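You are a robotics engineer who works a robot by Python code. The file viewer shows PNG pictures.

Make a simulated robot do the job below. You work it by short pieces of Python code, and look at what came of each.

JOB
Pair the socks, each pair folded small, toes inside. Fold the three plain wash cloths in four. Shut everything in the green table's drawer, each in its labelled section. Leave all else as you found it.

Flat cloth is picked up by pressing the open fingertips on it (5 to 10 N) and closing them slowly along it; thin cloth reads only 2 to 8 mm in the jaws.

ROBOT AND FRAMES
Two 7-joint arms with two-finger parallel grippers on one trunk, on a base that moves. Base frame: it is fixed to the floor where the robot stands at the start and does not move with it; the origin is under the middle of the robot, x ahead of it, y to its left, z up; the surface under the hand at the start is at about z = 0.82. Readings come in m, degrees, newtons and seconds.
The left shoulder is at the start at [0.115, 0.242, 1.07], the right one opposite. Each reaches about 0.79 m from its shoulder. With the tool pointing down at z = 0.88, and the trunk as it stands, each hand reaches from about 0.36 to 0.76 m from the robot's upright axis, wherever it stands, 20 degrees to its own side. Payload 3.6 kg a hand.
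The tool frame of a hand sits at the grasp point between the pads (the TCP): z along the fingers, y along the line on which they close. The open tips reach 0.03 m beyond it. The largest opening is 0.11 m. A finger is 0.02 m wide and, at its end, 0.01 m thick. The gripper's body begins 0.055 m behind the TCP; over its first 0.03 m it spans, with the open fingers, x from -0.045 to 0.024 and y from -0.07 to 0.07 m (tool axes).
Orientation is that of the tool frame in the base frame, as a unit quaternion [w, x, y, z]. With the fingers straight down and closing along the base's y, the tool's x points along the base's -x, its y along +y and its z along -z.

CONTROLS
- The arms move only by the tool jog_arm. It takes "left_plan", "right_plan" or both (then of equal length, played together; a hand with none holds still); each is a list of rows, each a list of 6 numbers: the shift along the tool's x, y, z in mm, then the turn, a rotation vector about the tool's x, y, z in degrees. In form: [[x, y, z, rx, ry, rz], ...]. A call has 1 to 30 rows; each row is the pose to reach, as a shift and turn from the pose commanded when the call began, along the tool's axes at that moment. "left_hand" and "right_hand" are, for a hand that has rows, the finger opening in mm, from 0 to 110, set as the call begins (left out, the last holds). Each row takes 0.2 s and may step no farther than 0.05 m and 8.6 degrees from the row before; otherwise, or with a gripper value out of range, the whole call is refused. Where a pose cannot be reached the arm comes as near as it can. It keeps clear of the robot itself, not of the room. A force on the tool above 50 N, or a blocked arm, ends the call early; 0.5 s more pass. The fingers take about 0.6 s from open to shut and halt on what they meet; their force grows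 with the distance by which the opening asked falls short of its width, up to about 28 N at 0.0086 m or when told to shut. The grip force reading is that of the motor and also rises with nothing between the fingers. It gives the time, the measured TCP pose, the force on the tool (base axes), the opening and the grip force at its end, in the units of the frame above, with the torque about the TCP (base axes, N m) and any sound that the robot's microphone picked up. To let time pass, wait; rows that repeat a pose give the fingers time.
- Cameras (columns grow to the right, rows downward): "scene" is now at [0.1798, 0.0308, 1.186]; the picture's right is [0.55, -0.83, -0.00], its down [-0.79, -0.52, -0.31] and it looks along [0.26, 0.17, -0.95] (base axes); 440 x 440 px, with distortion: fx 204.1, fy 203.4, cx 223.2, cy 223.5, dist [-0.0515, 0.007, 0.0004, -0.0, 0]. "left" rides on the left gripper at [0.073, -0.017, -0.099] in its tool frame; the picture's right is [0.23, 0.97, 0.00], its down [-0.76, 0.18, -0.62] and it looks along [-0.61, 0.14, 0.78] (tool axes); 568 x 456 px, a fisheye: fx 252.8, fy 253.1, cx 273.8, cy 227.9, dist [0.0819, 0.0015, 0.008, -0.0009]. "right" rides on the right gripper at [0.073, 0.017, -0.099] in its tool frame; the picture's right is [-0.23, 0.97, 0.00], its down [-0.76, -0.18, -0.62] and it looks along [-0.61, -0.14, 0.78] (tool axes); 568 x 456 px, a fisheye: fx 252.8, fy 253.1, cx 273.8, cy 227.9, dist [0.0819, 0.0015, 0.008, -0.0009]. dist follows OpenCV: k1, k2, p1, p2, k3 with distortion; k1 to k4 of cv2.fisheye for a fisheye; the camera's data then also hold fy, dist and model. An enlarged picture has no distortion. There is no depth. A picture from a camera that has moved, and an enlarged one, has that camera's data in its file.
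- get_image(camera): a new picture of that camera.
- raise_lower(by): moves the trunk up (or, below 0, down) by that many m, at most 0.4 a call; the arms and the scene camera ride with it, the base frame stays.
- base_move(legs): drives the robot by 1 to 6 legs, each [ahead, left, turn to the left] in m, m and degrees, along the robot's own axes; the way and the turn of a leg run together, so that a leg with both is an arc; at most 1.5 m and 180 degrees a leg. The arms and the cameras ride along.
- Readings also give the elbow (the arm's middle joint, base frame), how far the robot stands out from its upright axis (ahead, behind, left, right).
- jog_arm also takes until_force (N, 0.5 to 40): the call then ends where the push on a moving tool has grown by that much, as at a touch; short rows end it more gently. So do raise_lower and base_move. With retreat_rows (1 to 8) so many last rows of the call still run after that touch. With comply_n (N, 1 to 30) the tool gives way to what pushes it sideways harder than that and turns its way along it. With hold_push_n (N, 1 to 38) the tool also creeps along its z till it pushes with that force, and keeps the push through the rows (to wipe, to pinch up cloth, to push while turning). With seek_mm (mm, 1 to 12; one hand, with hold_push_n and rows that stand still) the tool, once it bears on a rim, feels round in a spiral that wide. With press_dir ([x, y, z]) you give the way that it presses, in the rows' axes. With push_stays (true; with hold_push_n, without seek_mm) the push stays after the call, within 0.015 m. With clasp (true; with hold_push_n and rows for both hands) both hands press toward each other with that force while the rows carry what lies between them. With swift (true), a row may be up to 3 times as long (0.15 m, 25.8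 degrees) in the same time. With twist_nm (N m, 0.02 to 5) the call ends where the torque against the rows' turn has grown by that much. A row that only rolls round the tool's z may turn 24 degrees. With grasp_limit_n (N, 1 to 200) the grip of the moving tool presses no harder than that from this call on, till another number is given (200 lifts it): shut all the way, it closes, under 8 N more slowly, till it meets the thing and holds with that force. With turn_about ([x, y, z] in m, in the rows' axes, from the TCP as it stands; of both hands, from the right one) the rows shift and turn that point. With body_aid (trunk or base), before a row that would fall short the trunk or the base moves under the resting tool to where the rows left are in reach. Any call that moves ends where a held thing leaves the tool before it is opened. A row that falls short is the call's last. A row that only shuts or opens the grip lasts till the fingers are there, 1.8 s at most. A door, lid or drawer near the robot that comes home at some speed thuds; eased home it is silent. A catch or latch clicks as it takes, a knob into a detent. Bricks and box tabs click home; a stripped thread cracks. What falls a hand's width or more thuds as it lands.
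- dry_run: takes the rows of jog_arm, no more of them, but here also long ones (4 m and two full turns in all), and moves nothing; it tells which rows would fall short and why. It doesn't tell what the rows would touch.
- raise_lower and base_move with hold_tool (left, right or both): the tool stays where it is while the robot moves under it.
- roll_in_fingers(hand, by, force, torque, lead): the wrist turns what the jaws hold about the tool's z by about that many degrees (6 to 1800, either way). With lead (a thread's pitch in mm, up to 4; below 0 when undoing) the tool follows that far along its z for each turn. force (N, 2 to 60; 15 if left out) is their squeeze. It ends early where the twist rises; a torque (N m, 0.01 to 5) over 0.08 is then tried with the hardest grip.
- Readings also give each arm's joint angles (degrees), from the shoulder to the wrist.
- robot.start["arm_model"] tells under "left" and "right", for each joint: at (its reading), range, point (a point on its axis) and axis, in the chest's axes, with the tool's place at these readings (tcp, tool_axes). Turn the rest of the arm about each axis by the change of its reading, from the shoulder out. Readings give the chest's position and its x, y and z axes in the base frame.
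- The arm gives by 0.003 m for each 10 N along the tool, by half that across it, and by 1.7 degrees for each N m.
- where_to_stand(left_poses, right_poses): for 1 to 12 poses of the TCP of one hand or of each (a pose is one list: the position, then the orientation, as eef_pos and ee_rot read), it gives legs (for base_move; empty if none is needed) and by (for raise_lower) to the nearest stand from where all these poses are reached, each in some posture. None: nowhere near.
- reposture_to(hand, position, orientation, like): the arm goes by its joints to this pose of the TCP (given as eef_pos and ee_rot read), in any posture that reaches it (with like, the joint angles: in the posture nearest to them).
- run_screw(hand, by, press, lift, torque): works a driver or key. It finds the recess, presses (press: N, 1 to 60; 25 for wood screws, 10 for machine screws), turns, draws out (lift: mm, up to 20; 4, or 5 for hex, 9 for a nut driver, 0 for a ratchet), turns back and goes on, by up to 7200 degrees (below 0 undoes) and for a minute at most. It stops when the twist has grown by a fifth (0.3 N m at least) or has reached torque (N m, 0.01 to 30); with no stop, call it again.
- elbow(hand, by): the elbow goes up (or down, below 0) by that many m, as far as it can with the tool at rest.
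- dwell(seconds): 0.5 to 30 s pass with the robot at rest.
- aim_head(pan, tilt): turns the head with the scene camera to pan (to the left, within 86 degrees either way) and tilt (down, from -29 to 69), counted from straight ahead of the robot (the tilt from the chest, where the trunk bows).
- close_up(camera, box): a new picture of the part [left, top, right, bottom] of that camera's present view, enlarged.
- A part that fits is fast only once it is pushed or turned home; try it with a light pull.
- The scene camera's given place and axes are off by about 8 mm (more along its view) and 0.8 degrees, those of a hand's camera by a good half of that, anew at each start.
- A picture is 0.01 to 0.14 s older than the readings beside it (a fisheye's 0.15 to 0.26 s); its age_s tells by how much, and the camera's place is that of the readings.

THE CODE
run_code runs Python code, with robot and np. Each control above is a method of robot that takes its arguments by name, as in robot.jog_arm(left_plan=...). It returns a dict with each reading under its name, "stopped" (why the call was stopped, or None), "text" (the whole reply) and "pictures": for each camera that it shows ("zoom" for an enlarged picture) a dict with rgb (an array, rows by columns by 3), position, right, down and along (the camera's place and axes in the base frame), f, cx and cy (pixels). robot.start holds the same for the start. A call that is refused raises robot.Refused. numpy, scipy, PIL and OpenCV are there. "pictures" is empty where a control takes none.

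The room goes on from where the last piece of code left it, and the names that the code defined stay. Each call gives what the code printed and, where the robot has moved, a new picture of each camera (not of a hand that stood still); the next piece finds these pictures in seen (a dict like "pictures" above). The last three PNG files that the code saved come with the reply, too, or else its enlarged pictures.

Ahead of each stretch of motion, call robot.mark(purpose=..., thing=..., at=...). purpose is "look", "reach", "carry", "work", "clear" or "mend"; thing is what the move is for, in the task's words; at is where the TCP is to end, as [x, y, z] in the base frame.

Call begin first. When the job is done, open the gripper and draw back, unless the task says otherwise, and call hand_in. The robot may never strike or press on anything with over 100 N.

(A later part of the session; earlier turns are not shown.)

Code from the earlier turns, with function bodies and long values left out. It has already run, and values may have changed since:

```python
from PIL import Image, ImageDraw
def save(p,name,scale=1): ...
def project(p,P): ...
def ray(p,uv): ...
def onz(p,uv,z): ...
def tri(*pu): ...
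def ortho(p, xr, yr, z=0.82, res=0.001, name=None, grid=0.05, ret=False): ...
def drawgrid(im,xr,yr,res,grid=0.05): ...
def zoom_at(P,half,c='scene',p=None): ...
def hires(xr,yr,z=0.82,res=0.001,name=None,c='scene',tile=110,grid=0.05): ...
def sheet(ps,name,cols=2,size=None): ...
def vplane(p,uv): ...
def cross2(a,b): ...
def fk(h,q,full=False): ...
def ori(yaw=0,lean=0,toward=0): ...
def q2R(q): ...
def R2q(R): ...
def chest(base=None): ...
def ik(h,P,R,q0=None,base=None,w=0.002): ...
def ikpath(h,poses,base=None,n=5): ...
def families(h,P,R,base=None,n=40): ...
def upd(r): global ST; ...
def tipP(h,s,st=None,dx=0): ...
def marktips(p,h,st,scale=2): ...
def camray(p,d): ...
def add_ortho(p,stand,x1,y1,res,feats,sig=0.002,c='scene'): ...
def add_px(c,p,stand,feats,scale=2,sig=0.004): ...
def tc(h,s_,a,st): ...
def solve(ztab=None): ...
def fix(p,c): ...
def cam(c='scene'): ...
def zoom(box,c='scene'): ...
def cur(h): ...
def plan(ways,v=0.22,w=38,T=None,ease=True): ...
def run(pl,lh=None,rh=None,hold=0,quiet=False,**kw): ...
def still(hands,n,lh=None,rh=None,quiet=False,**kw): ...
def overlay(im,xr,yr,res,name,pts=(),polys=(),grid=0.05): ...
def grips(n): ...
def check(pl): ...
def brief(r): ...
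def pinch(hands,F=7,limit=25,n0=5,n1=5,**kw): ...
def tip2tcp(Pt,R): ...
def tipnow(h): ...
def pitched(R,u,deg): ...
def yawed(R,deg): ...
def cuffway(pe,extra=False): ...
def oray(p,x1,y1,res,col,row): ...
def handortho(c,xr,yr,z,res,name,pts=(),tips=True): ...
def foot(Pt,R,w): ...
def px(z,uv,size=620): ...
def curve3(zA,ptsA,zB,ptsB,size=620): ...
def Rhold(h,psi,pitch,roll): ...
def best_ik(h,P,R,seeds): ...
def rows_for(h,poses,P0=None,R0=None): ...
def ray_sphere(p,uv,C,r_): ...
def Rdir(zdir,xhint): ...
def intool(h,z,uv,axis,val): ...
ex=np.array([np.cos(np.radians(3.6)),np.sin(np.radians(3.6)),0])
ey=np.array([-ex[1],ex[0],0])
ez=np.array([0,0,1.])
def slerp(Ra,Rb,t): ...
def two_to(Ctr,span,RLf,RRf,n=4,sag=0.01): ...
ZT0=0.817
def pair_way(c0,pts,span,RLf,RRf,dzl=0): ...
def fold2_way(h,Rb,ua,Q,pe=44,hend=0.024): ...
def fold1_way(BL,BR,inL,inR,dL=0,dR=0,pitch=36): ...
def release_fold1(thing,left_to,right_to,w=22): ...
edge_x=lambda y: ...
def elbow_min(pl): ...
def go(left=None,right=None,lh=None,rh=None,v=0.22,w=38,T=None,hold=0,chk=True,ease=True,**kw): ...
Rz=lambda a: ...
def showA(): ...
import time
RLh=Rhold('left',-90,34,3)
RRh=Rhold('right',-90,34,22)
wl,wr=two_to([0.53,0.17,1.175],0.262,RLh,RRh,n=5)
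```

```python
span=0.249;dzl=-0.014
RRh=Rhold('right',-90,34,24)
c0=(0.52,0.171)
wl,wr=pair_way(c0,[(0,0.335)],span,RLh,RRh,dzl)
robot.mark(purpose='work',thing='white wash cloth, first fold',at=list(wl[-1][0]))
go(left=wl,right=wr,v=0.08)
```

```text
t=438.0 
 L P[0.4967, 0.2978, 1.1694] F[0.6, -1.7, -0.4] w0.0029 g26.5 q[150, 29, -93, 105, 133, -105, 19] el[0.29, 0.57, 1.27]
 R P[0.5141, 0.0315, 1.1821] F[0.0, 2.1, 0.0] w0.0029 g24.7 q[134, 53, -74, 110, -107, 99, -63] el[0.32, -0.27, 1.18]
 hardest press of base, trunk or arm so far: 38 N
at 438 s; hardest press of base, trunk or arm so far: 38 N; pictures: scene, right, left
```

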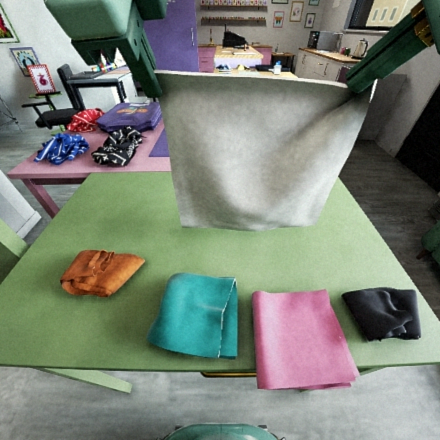

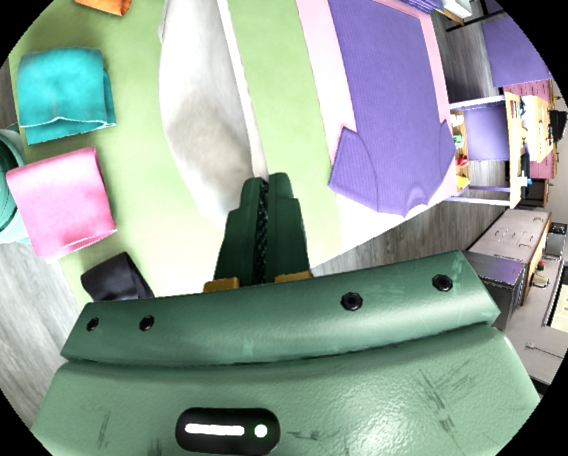

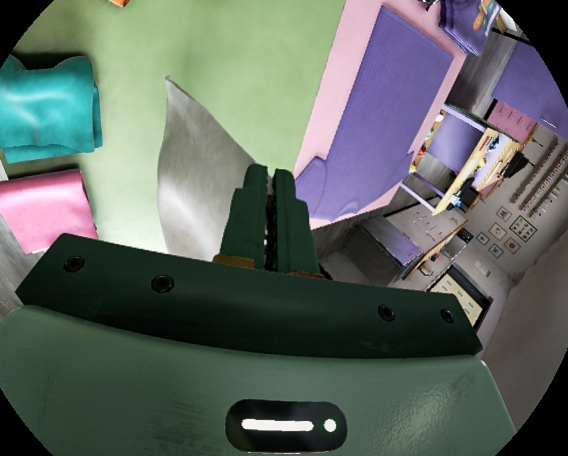

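```python
time.sleep(1.5)
ps,pl_,pr=cam('scene'),cam('left'),cam('right')
Image.fromarray(ps['rgb'].astype(np.uint8)).resize((880,880)).save('c.png')
Image.fromarray(pl_['rgb'].astype(np.uint8)).resize((1136,912)).save('a.png')
Image.fromarray(pr['rgb'].astype(np.uint8)).resize((1136,912)).save('b.png')
print(tipnow('left'),tipnow('right'))
```

```text
[0.5136 0.2973 1.1446] [0.5289 0.0441 1.1592]
at 439 s; hardest press of base, trunk or arm so far: 38 N; pictures: c.png, a.png, b.png
```

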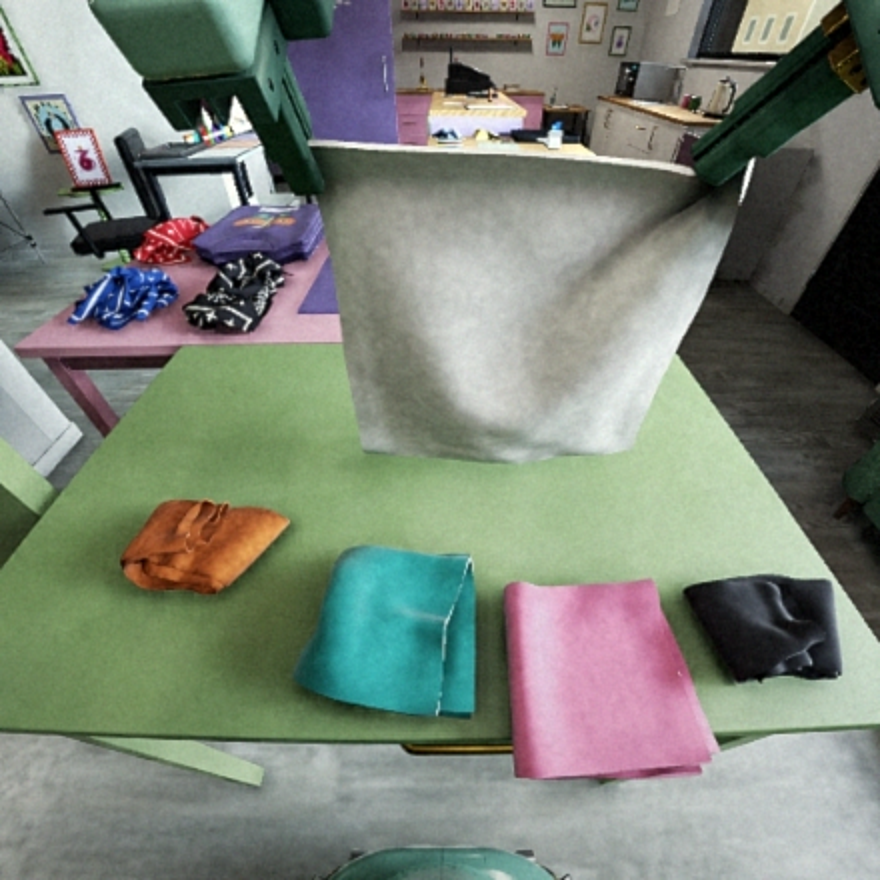

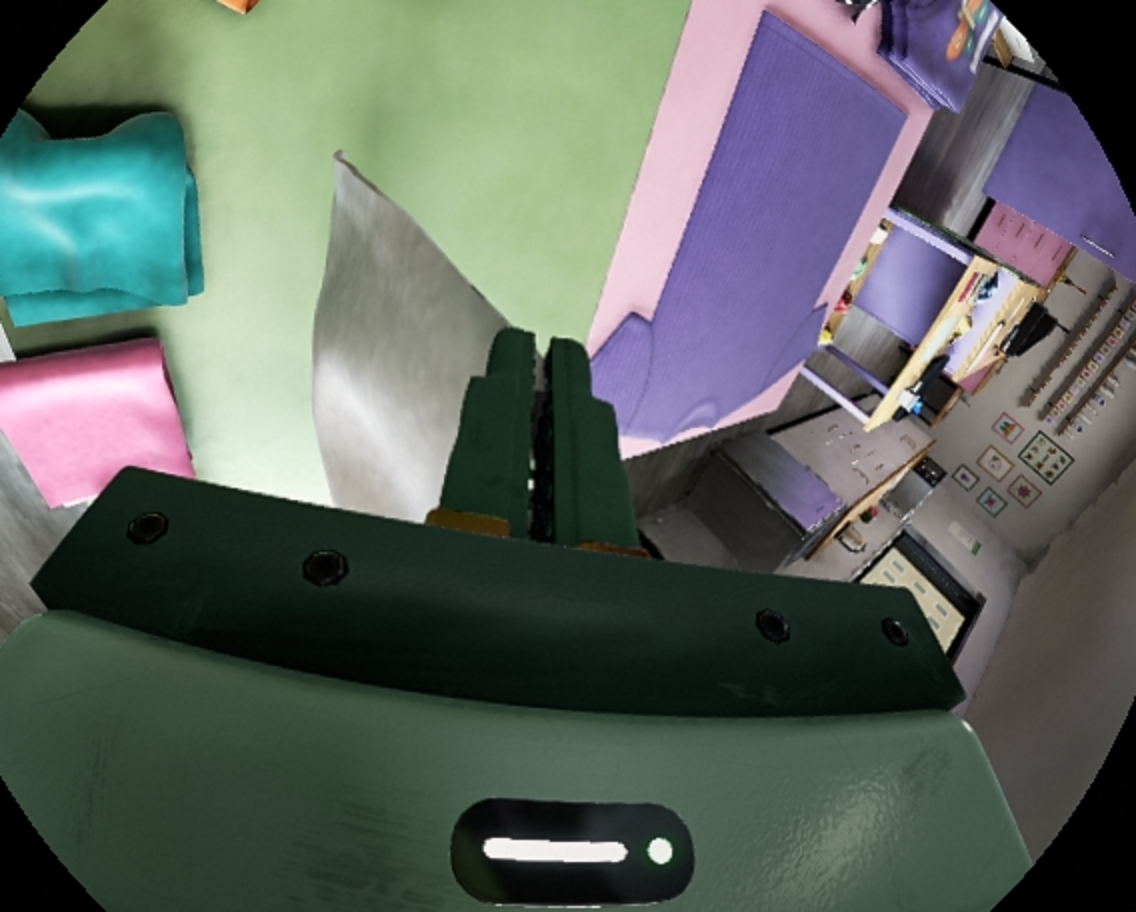

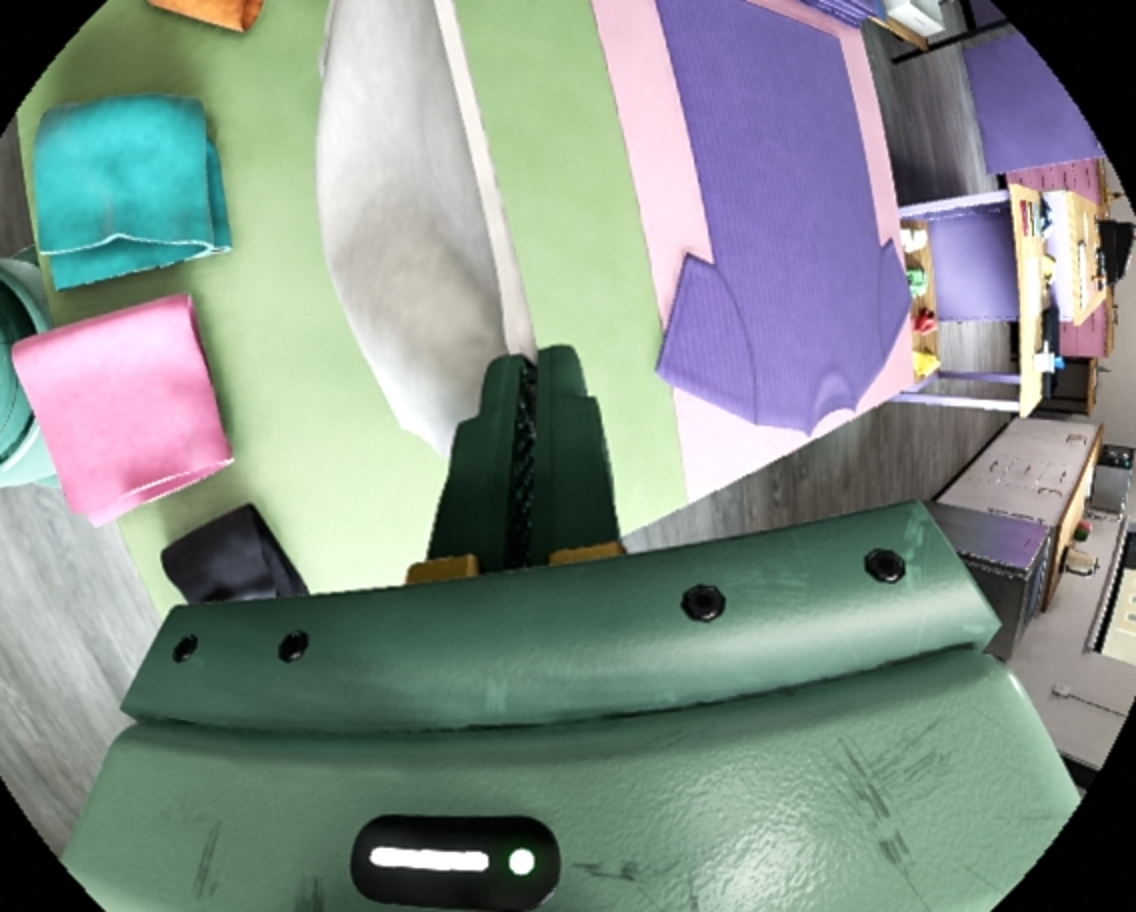

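```python
print(tri((ps,(363/2,451/2)),(pl_,(339/2,152/2))))
print(tri((ps,(633/2,449/2)),(pr,(402/2,428/2))))
```

```text
(array([0.5204, 0.2988, 0.8857]), [0.0010787853915392347, 0.001078643177412277])
(array([0.5375, 0.005 , 0.8913]), [0.00250352959791799, 0.002503522567510239])
at 439 s; hardest press of base, trunk or arm so far: 38 N; pictures: none, as the robot has not moved
```

```python
c0=(0.495,0.171);span=0.250;dzl=-0.011
wl,wr=pair_way(c0,[(0.0,0.292),(0.012,0.272),(0.052,0.246),(0.105,0.192),(0.162,0.136)],span,RLh,RRh,dzl)
robot.mark(purpose='work',thing='white wash cloth, first fold',at=list(wl[-1][0]))
go(left=wl,right=wr,v=0.12)
```

```text
t=442.1 
 L P[0.6322, 0.3075, 0.9724] F[-0.1, -1.3, -0.3] w0.0029 g26.7 q[119, 26, -98, 94, 97, -86, 7] el[0.37, 0.56, 1.14]
 R P[0.6506, 0.044, 0.9805] F[-0.2, 1.6, 0.2] w0.0029 g24.3 q[106, 48, -81, 98, -116, 70, -65] el[0.37, -0.25, 1.08]
 hardest press of base, trunk or arm so far: 38 N
at 442 s; hardest press of base, trunk or arm so far: 38 N; pictures: scene, right, left
```

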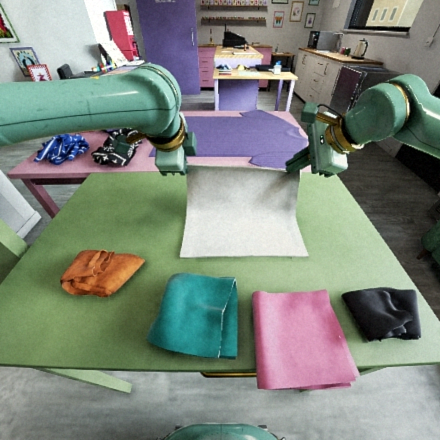

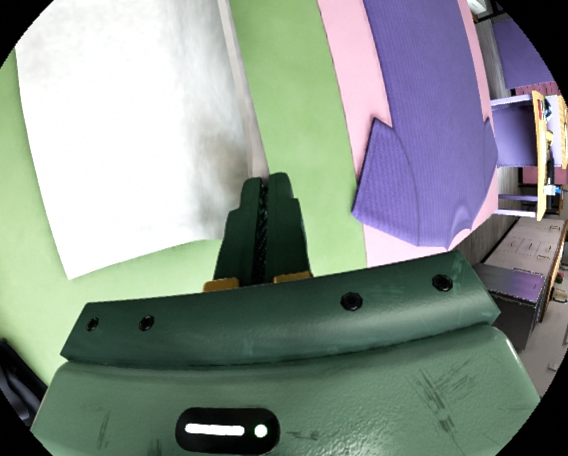

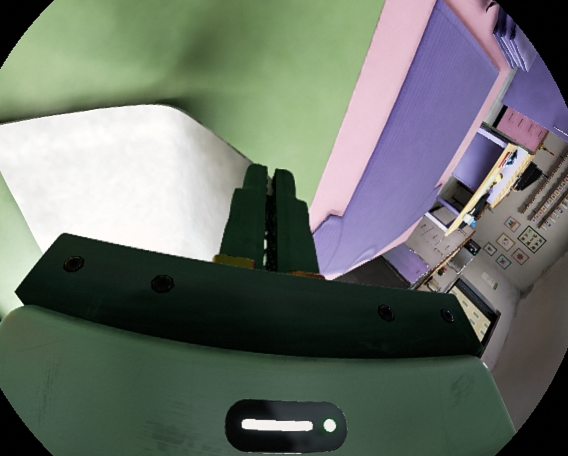

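```python
xr,yr=(0.44,0.74),(-0.06,0.38)
im=hires(xr,yr,0.819,0.0005)
overlay(im,xr,yr,0.0005,'a.png',pts=[tipnow('left')[:2],tipnow('right')[:2]])
zs=zoom([130,100,350,320]);Image.fromarray(zs['rgb'].astype(np.uint8)).resize((880,880)).save('c.png')
print(tipnow('left'),tipnow('right'))
```

```text
[0.6489 0.3069 0.9475] [0.6651 0.0572 0.9578]
at 442 s; hardest press of base, trunk or arm so far: 38 N; pictures: a.png, c.png
```

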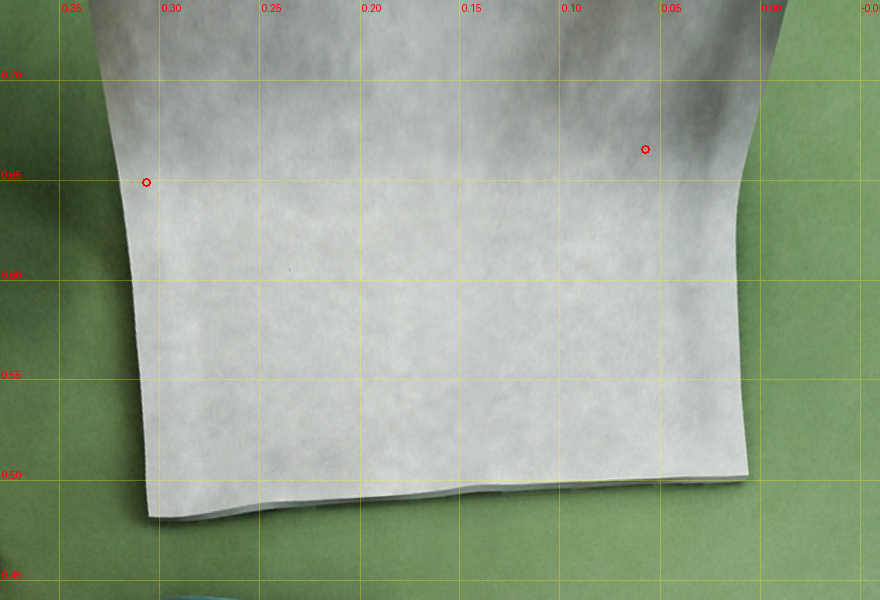

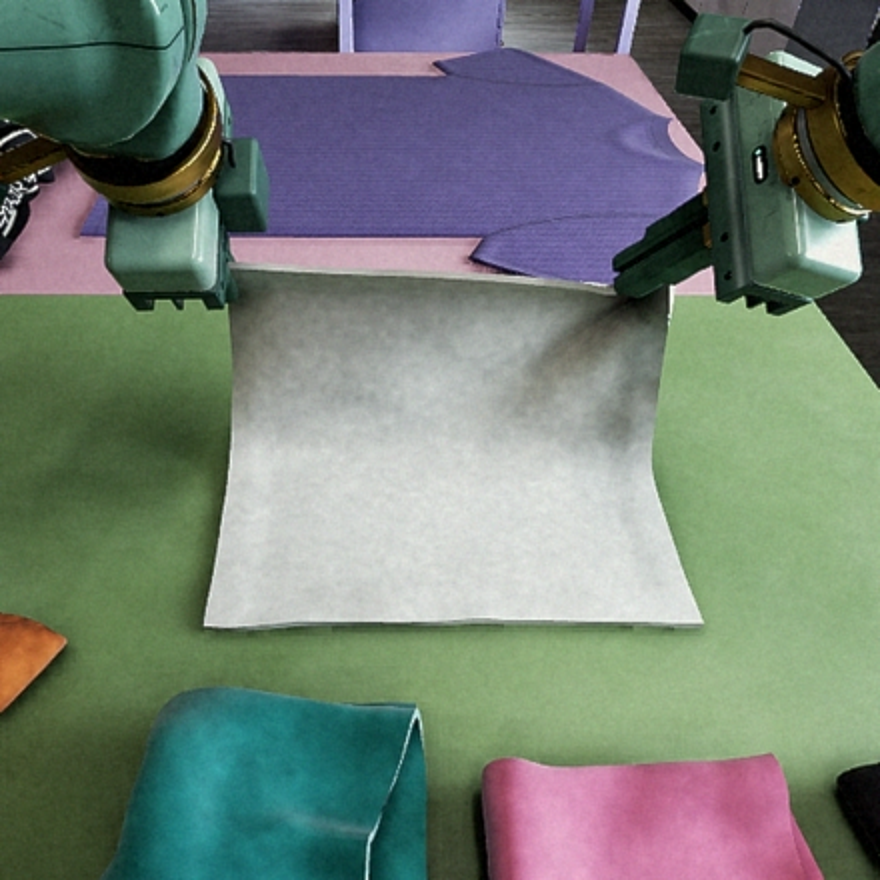

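```python
BL=np.array([0.480,0.305]);BR=np.array([0.501,0.006])
e_y=np.r_[BL-BR,0];e_y/=np.linalg.norm(e_y);e_x=np.array([e_y[1],-e_y[0],0]);wl=[];wr=[]
inL,inR,dL,dR=0.009,0.041,0.0,-0.011
for dx,h,pl_,pr_,ro in[(0.125,0.125,33,32,23),(0.075,0.09,32,30,22),(0.038,0.05,32,29,20),(0.023,0.021,32,28,19)]:
    Ra=Rhold('left',-90,pl_,3);Rb=Rhold('right',-90,pr_,ro)
    wl.append((tip2tcp(np.r_[BL,ZT0]-e_y*inL+e_x*(dx+dL)+ez*(h+dR*h/0.3),Ra),Ra));wr.append((tip2tcp(np.r_[BR,ZT0]+e_y*inR+e_x*(dx+dR*(1-h/0.16))+ez*(h-dR*h/0.3),Rb),Rb))
print([round(float(np.linalg.norm((a[0]+a[1][:,2]*0.03)-(b[0]+b[1][:,2]*0.03))),4) for a,b in zip(wl,wr)])
robot.mark(purpose='work',thing='white wash cloth, first fold',at=list(wl[-1][0]))
go(left=wl,right=wr,v=0.10)
```

```text
[0.2499, 0.2499, 0.2499, 0.2499]
t=445.2 
 L P[0.4872, 0.2968, 0.862] F[0.0, -0.8, 0.1] w0.0029 g26.5 q[114, 30, -108, 127, 81, -92, 41] el[0.37, 0.58, 1.1]
 R P[0.4977, 0.0378, 0.8643] F[0.8, 0.7, 1.4] w0.0029 g24.2 q[96, 60, -90, 132, -140, 72, -36] el[0.32, -0.3, 1.04]
 hardest press of base, trunk or arm so far: 38 N
at 445 s; hardest press of base, trunk or arm so far: 38 N; pictures: scene, right, left
```

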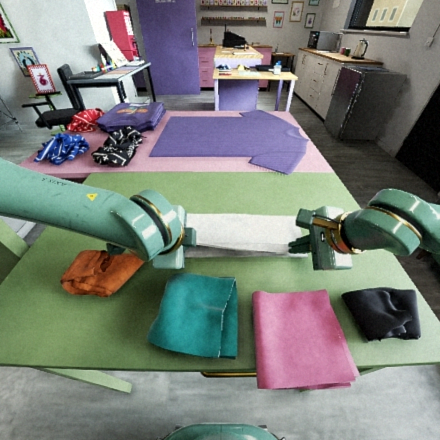

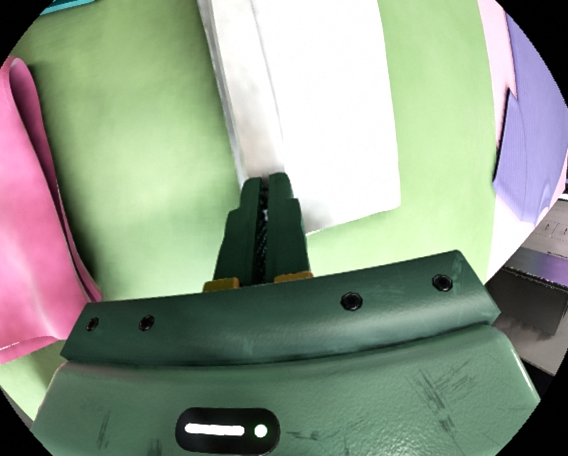

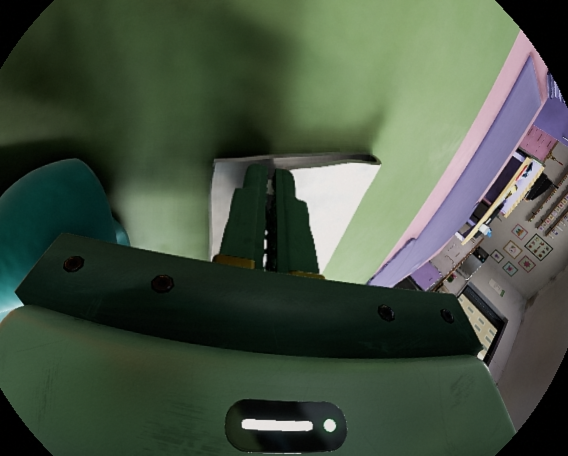

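```python
xr,yr=(0.44,0.74),(-0.06,0.38)
im=hires(xr,yr,0.823,0.0005)
overlay(im,xr,yr,0.0005,'a.png',pts=[tipnow('left')[:2],tipnow('right')[:2],BL,BR])
zs=zoom([130,140,350,360]);Image.fromarray(zs['rgb'].astype(np.uint8)).resize((880,880)).save('c.png')
```

```text
at 445 s; hardest press of base, trunk or arm so far: 38 N; pictures: a.png, c.png
```

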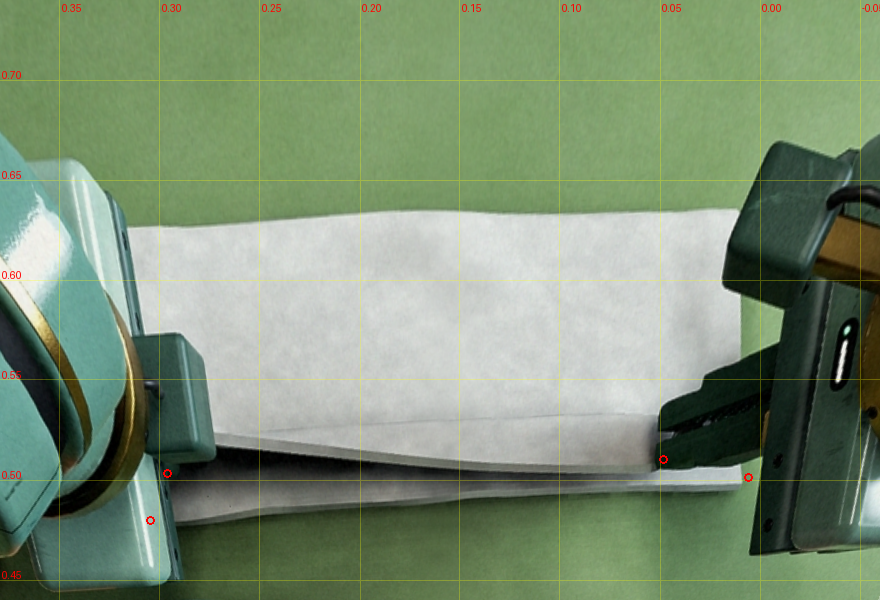

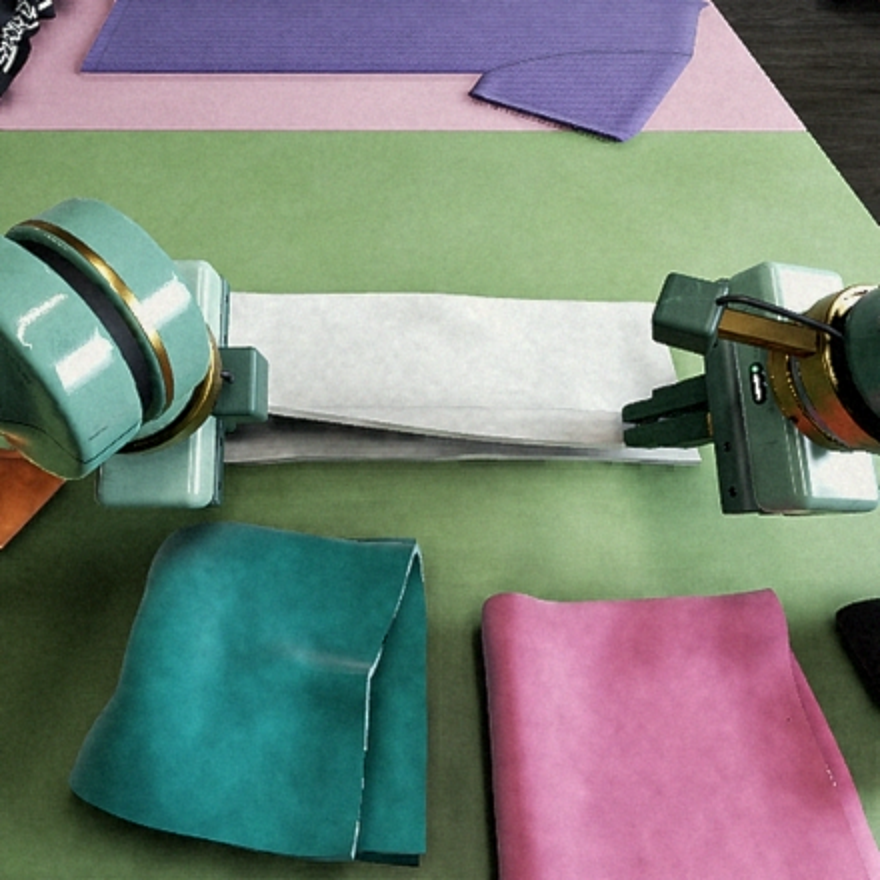

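```python
tl,tr=tipnow('left'),tipnow('right');RLc,RRc=cur('left')[1],cur('right')[1]
robot.mark(purpose='clear',thing='white wash cloth, corners',at=[0.47,0.29,0.90])
go(left=[(tip2tcp(tl+ez*0.004,RLc),RLc)],right=[(tip2tcp(tr+ez*0.006,RRc),RRc)],lh=22,rh=22,hold=1,quiet=True)
Ra1,Rb1=Rhold('left',-90,27,3),Rhold('right',-90,24,17);Ra2,Rb2=Rhold('left',-90,20,3),Rhold('right',-97,16,12)
wl=[(tip2tcp(tl-ex*0.026+ez*0.014,Ra1),Ra1),(tip2tcp(tl-ex*0.03+ez*0.055+ey*0.03,Ra2),Ra2),([0.50,0.44,0.96],Rhold('left',-85,16,0)),([0.54,0.52,0.99],Rhold('left',-80,15,0))]
wr=[(tip2tcp(tr-ex*0.022+ez*0.015-ey*0.008,Rb1),Rb1),(tip2tcp(tr-ex*0.026+ez*0.055-ey*0.005,Rb2),Rb2),([0.52,0.11,0.925],ori(-135,8,0)),([0.548,0.225,0.918],ori(-176))]
robot.mark(purpose='reach',thing='white wash cloth, left end',at=[0.55,0.29,0.855])
go(left=wl,right=wr,v=0.16)
```

```text
t=449.6 
 L P[0.5411, 0.5205, 0.99] F[-0.6, -0.3, -0.6] w0.0218 g0.1 q[129, 57, -102, 103, 125, -102, -4] el[0.26, 0.69, 1.14]
 R P[0.5471, 0.2255, 0.9183] F[0.0, 0.2, -0.2] w0.0221 g0.1 q[106, 7, -84, 76, -131, 119, 29] el[0.44, -0.04, 1.08]
 hardest press of base, trunk or arm so far: 38 N
at 450 s; hardest press of base, trunk or arm so far: 38 N; pictures: scene, right, left
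```

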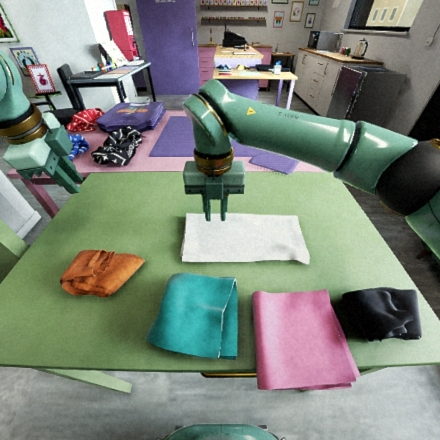

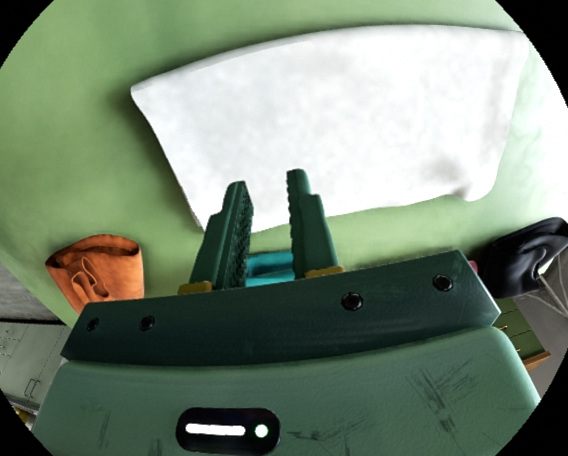

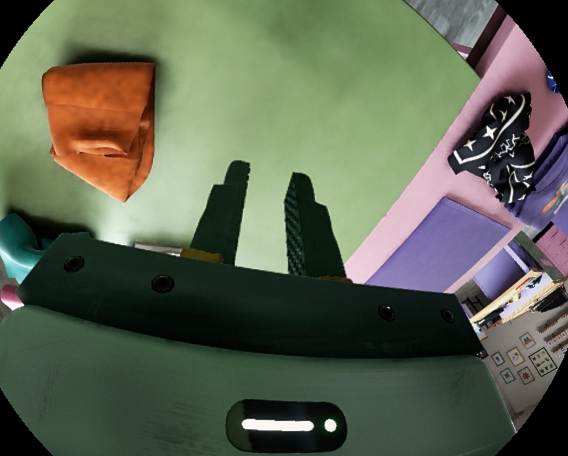

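```python
xr,yr=(0.44,0.74),(-0.06,0.38)
im=hires(xr,yr,0.824,0.0005)
overlay(im,xr,yr,0.0005,'a.png',pts=[BL,BR])
im=hires(xr,yr,0.824,0.0005,c='right',tile=190)
overlay(im,xr,yr,0.0005,'b.png',pts=[BL,BR])
zs=zoom([150,160,330,340]);Image.fromarray(zs['rgb'].astype(np.uint8)).resize((880,880)).save('c.png')
```

```text
at 450 s; hardest press of base, trunk or arm so far: 38 N; pictures: a.png, b.png, c.png
```

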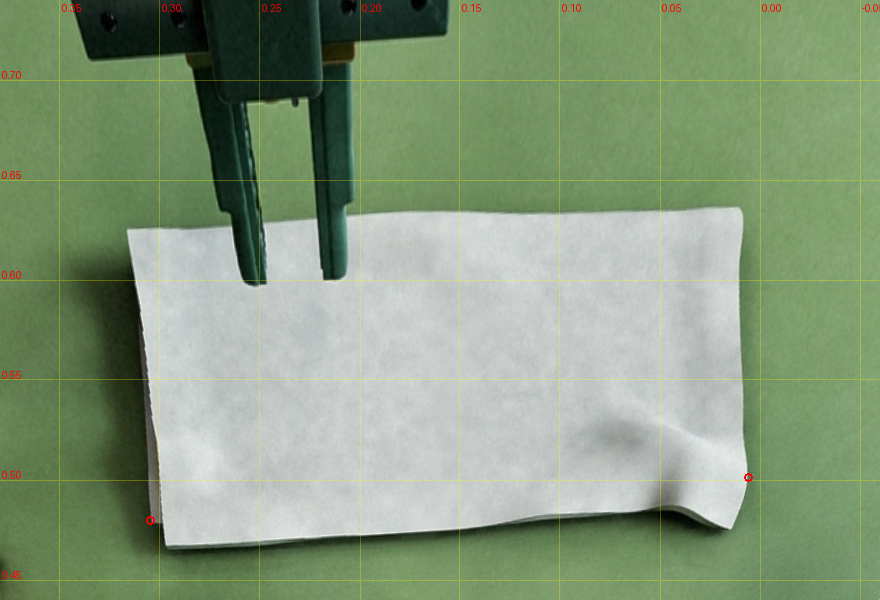

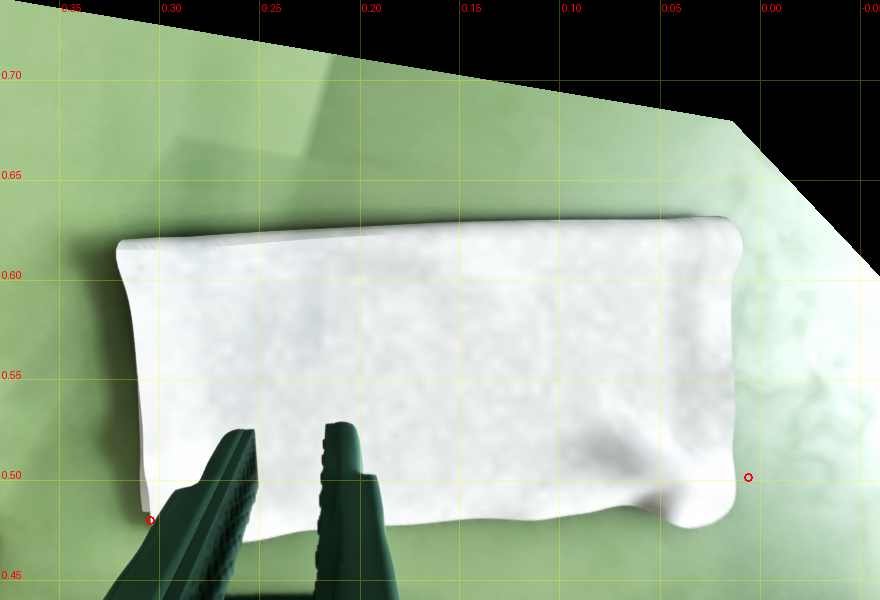

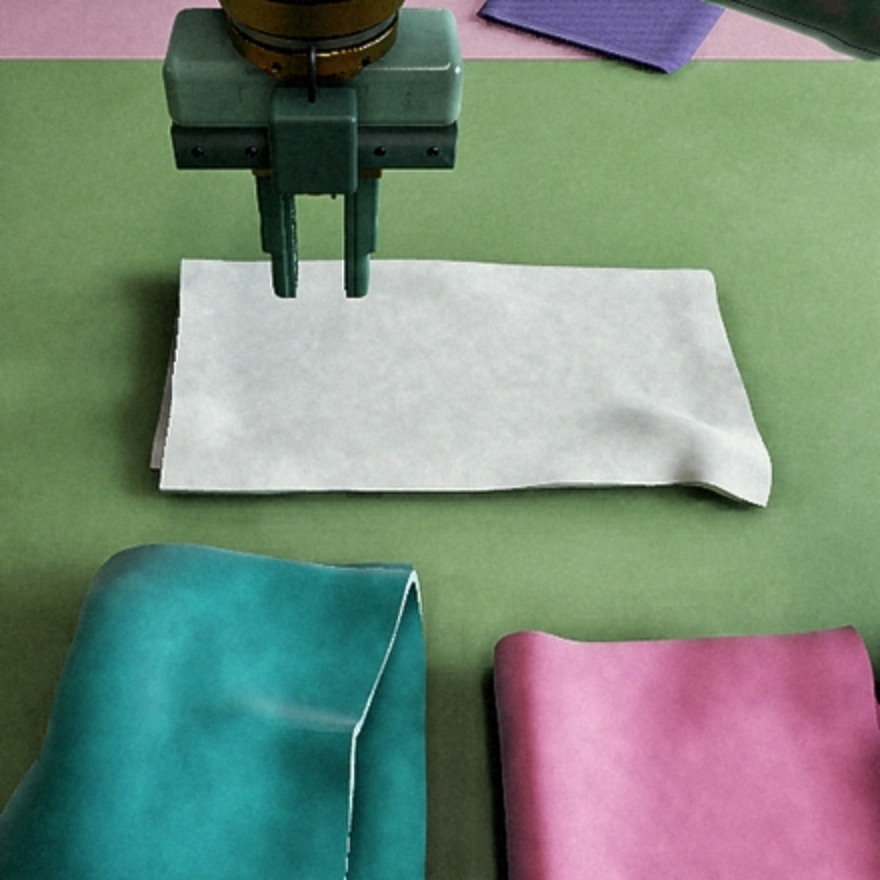

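```python
ua=np.array([0.058,-0.998]);ua/=np.linalg.norm(ua);pa=np.array([-ua[1],ua[0]])
Rf=ori(-180+3.4);Re=pitched(Rf,ua,-8)
Le=np.array([0.547,0.3075]);C=Le+ua*0.018-pa*0.002
robot.mark(purpose='reach',thing='white wash cloth, left end',at=list(tip2tcp(np.r_[C,0.826],Re)))
go(right=[(tip2tcp(np.r_[C+ua*0.004,0.862],Re),Re),(tip2tcp(np.r_[C,0.829],Re),Re)],rh=44,v=0.14,quiet=True)
robot.mark(purpose='work',thing='white wash cloth, pinch the left end',at=list(tip2tcp(np.r_[C,0.822],Re)))
pinch(['right'])
xr,yr=(0.44,0.72),(-0.05,0.38)
im=hires(xr,yr,0.823,0.0005)
overlay(im,xr,yr,0.0005,'a.png',pts=[tipnow('right')[:2]])
z=zoom([170,110,370,310],'right');Image.fromarray(z['rgb'].astype(np.uint8)).save('b.png')
print(tipnow('right'))
```

```text
pressed [([0.5463, 0.2925, 0.8534], [1.0, -0.7, 8.2])]
t=455.0 
 L P[0.5407, 0.5203, 0.9903] F[-0.1, 0.1, -0.7] w0.0218 g0.2 q[129, 57, -102, 103, 125, -102, -4] el[0.26, 0.69, 1.14]
 R P[0.5464, 0.292, 0.8533] F[1.5, -0.1, 7.8] w0.0082 g21.9 q[103, -12, -92, 54, -133, 116, 27] el[0.42, 0.06, 1.06]
 hardest press of base, trunk or arm so far: 38 N
[0.5468 0.2877 0.8236]
at 455 s; hardest press of base, trunk or arm so far: 38 N; pictures: scene, right, a.png, b.png
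```

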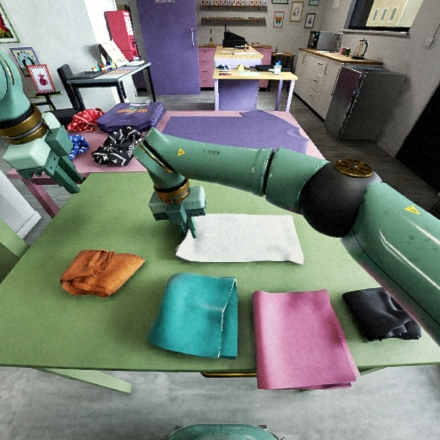

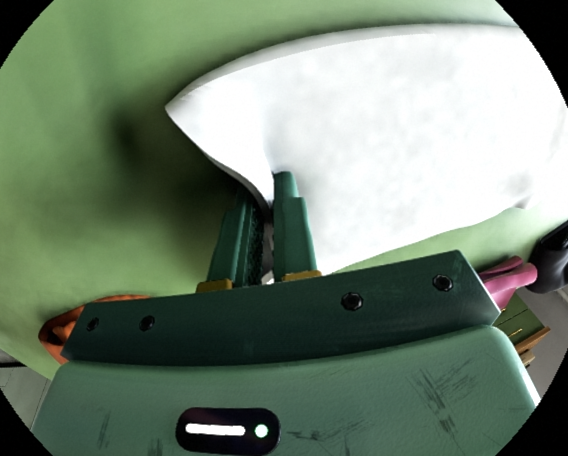

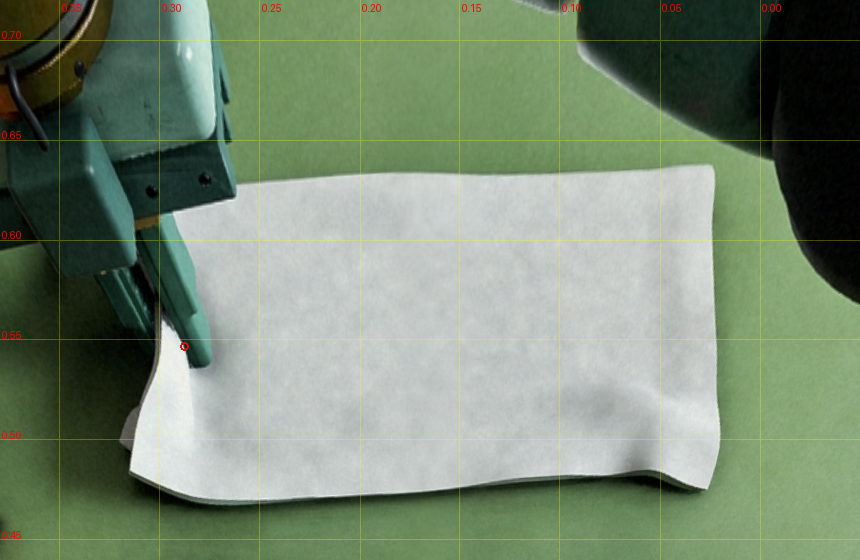

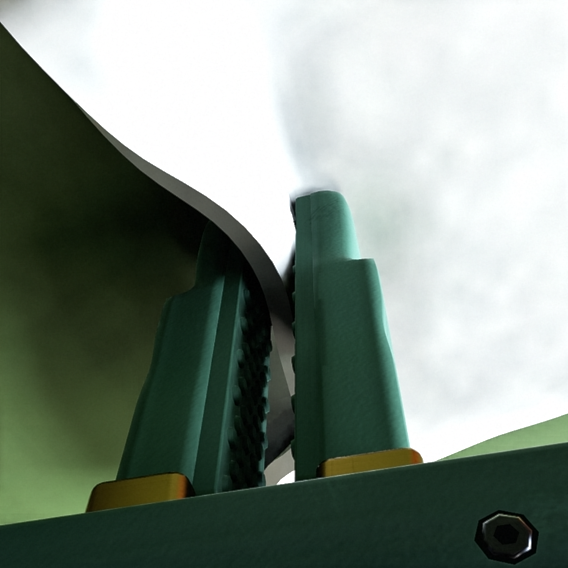

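```python
Rend=np.array([0.5595,0.023]);Q=Rend-ua*0.026
way=fold2_way('right',Rf,ua,Q,pe=40,hend=0.029)
robot.mark(purpose='work',thing='white wash cloth, second fold',at=list(way[-1][0]))
go(right=way,v=0.15)
xr,yr=(0.44,0.72),(-0.08,0.35)
im=hires(xr,yr,0.826,0.0005)
overlay(im,xr,yr,0.0005,'a.png',pts=[tipnow('right')[:2]])
z=zoom([120,30,420,330],'right');Image.fromarray(z['rgb'].astype(np.uint8)).save('b.png')
z=zoom_at([0.55,0.10,0.83],55);Image.fromarray(z['rgb'].astype(np.uint8)).resize((880,880)).save('c.png')
```

```text
t=458.3 
 L P[0.5411, 0.52, 0.9902] F[-0.4, -0.2, -0.1] w0.0218 g0.1 q[129, 57, -102, 103, 125, -101, -4] el[0.26, 0.69, 1.14]
 R P[0.5601, 0.0294, 0.8647] F[0.1, 0.2, 0.0] w0.0065 g25.3 q[72, 48, -54, 95, -106, 91, 9] el[0.33, -0.26, 0.96]
 hardest press of base, trunk or arm so far: 38 N
at 458 s; hardest press of base, trunk or arm so far: 38 N; pictures: scene, right, a.png, b.png, c.png
```

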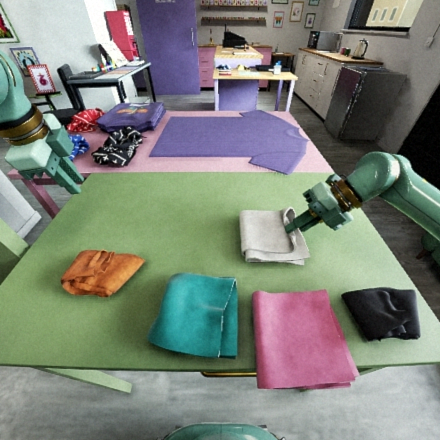

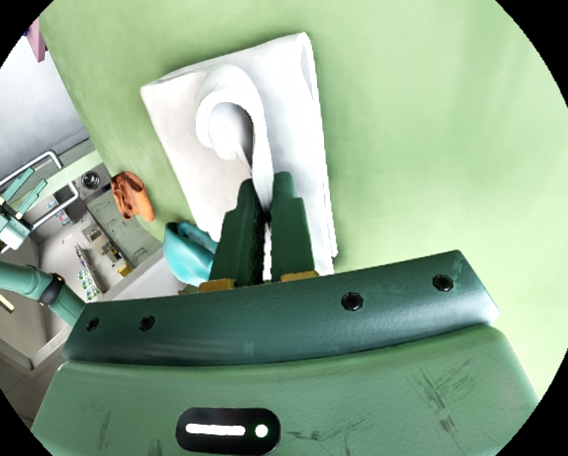

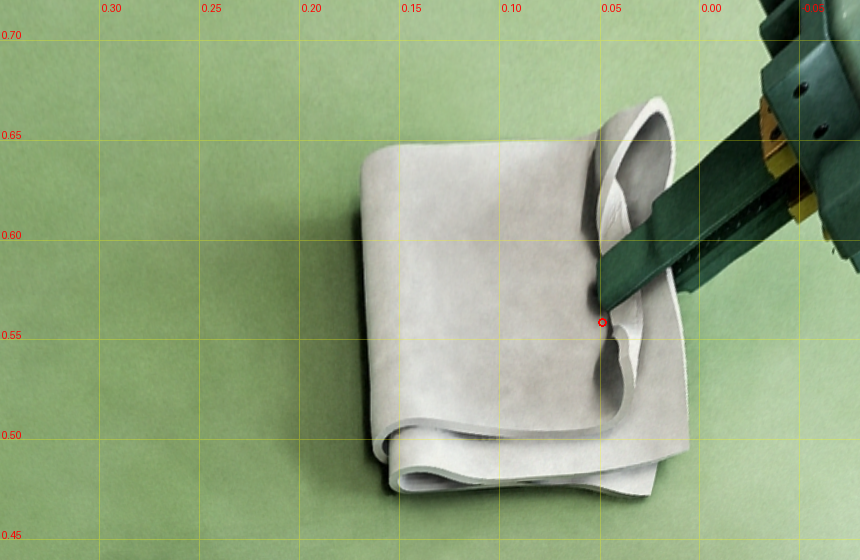

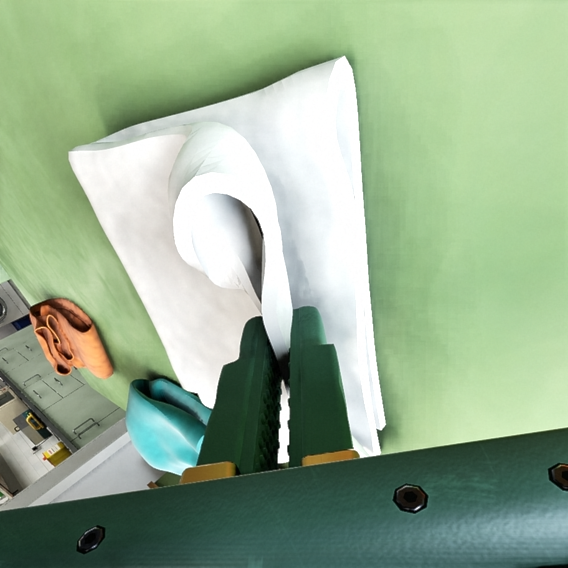

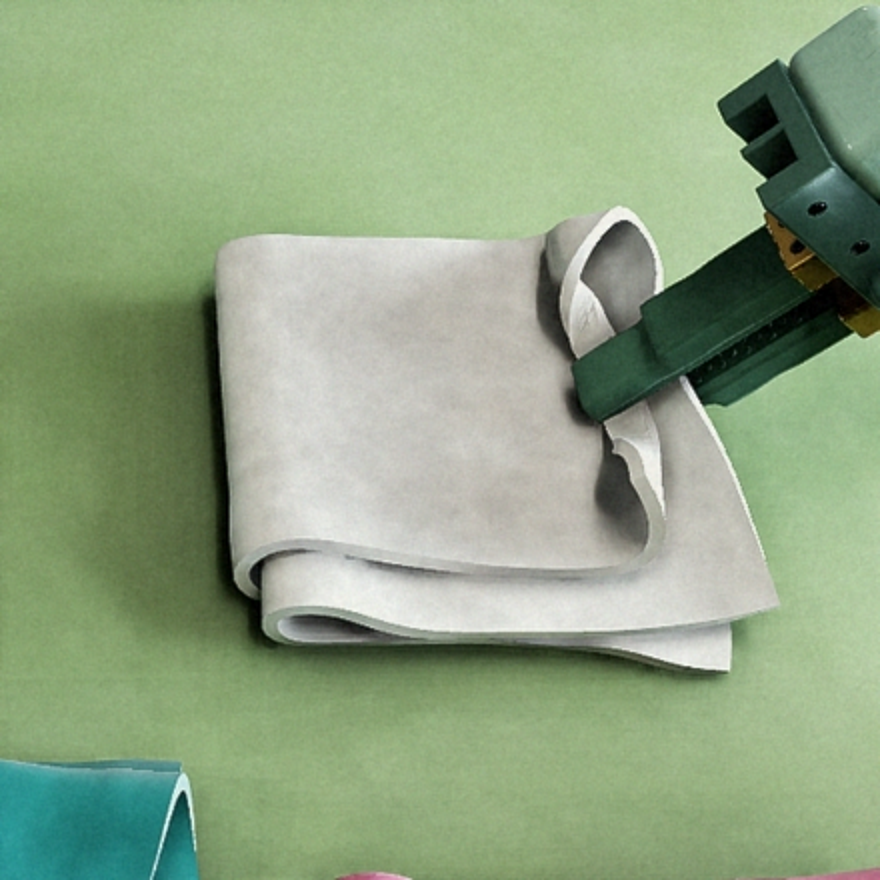

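```python
u3=np.r_[ua,0]
t=tipnow('right');R44=cur('right')[1]
robot.mark(purpose='clear',thing='white wash cloth',at=[0.56,-0.02,0.95])
go(right=[(tip2tcp(t+ez*0.004+u3*0.003,R44),R44)],rh=28,hold=1,quiet=True)
R2=pitched(Rf,ua,32);R3=pitched(Rf,ua,12)
go(right=[(tip2tcp(t+u3*0.036+ez*0.008,R44),R44),(tip2tcp(t+u3*0.052+ez*0.038,R2),R2),(tip2tcp(t+u3*0.05+ez*0.10,R3),R3)],v=0.12)
```

```text
t=461.1 
 L P[0.5412, 0.5198, 0.9901] F[-0.1, -0.3, 0.0] w0.0218 g0.0 q[129, 57, -102, 103, 125, -101, -4] el[0.26, 0.69, 1.14]
 R P[0.5621, -0.007, 0.9716] F[0.5, -0.1, -0.2] w0.0286 g0.1 q[103, 46, -71, 95, -124, 122, 9] el[0.37, -0.24, 1.07]
 hardest press of base, trunk or arm so far: 38 N
at 461 s; hardest press of base, trunk or arm so far: 38 N; pictures: scene, right
```

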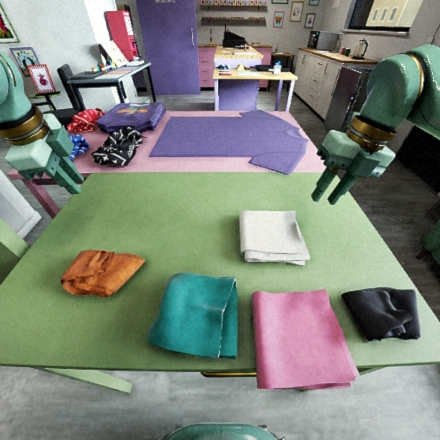

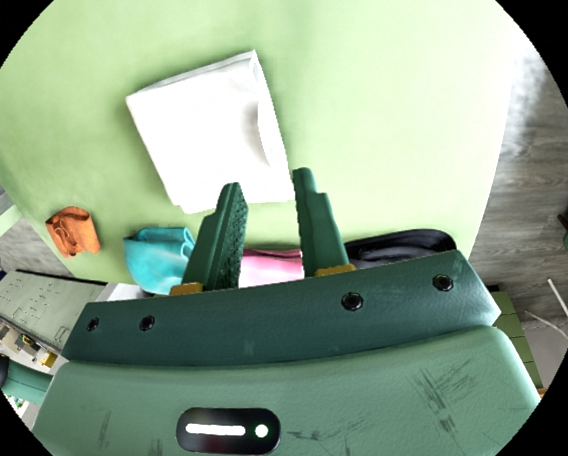

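```python
xr,yr=(0.44,0.72),(-0.08,0.35)
im=hires(xr,yr,0.828,0.0005)
overlay(im,xr,yr,0.0005,'a.png',pts=[])
Image.fromarray(cam('right')['rgb'].astype(np.uint8)).resize((1136,912)).save('b.png')
z=zoom_at([0.55,0.10,0.83],55);Image.fromarray(z['rgb'].astype(np.uint8)).resize((880,880)).save('c.png')
```

```text
at 461 s; hardest press of base, trunk or arm so far: 38 N; pictures: a.png, b.png, c.png
```

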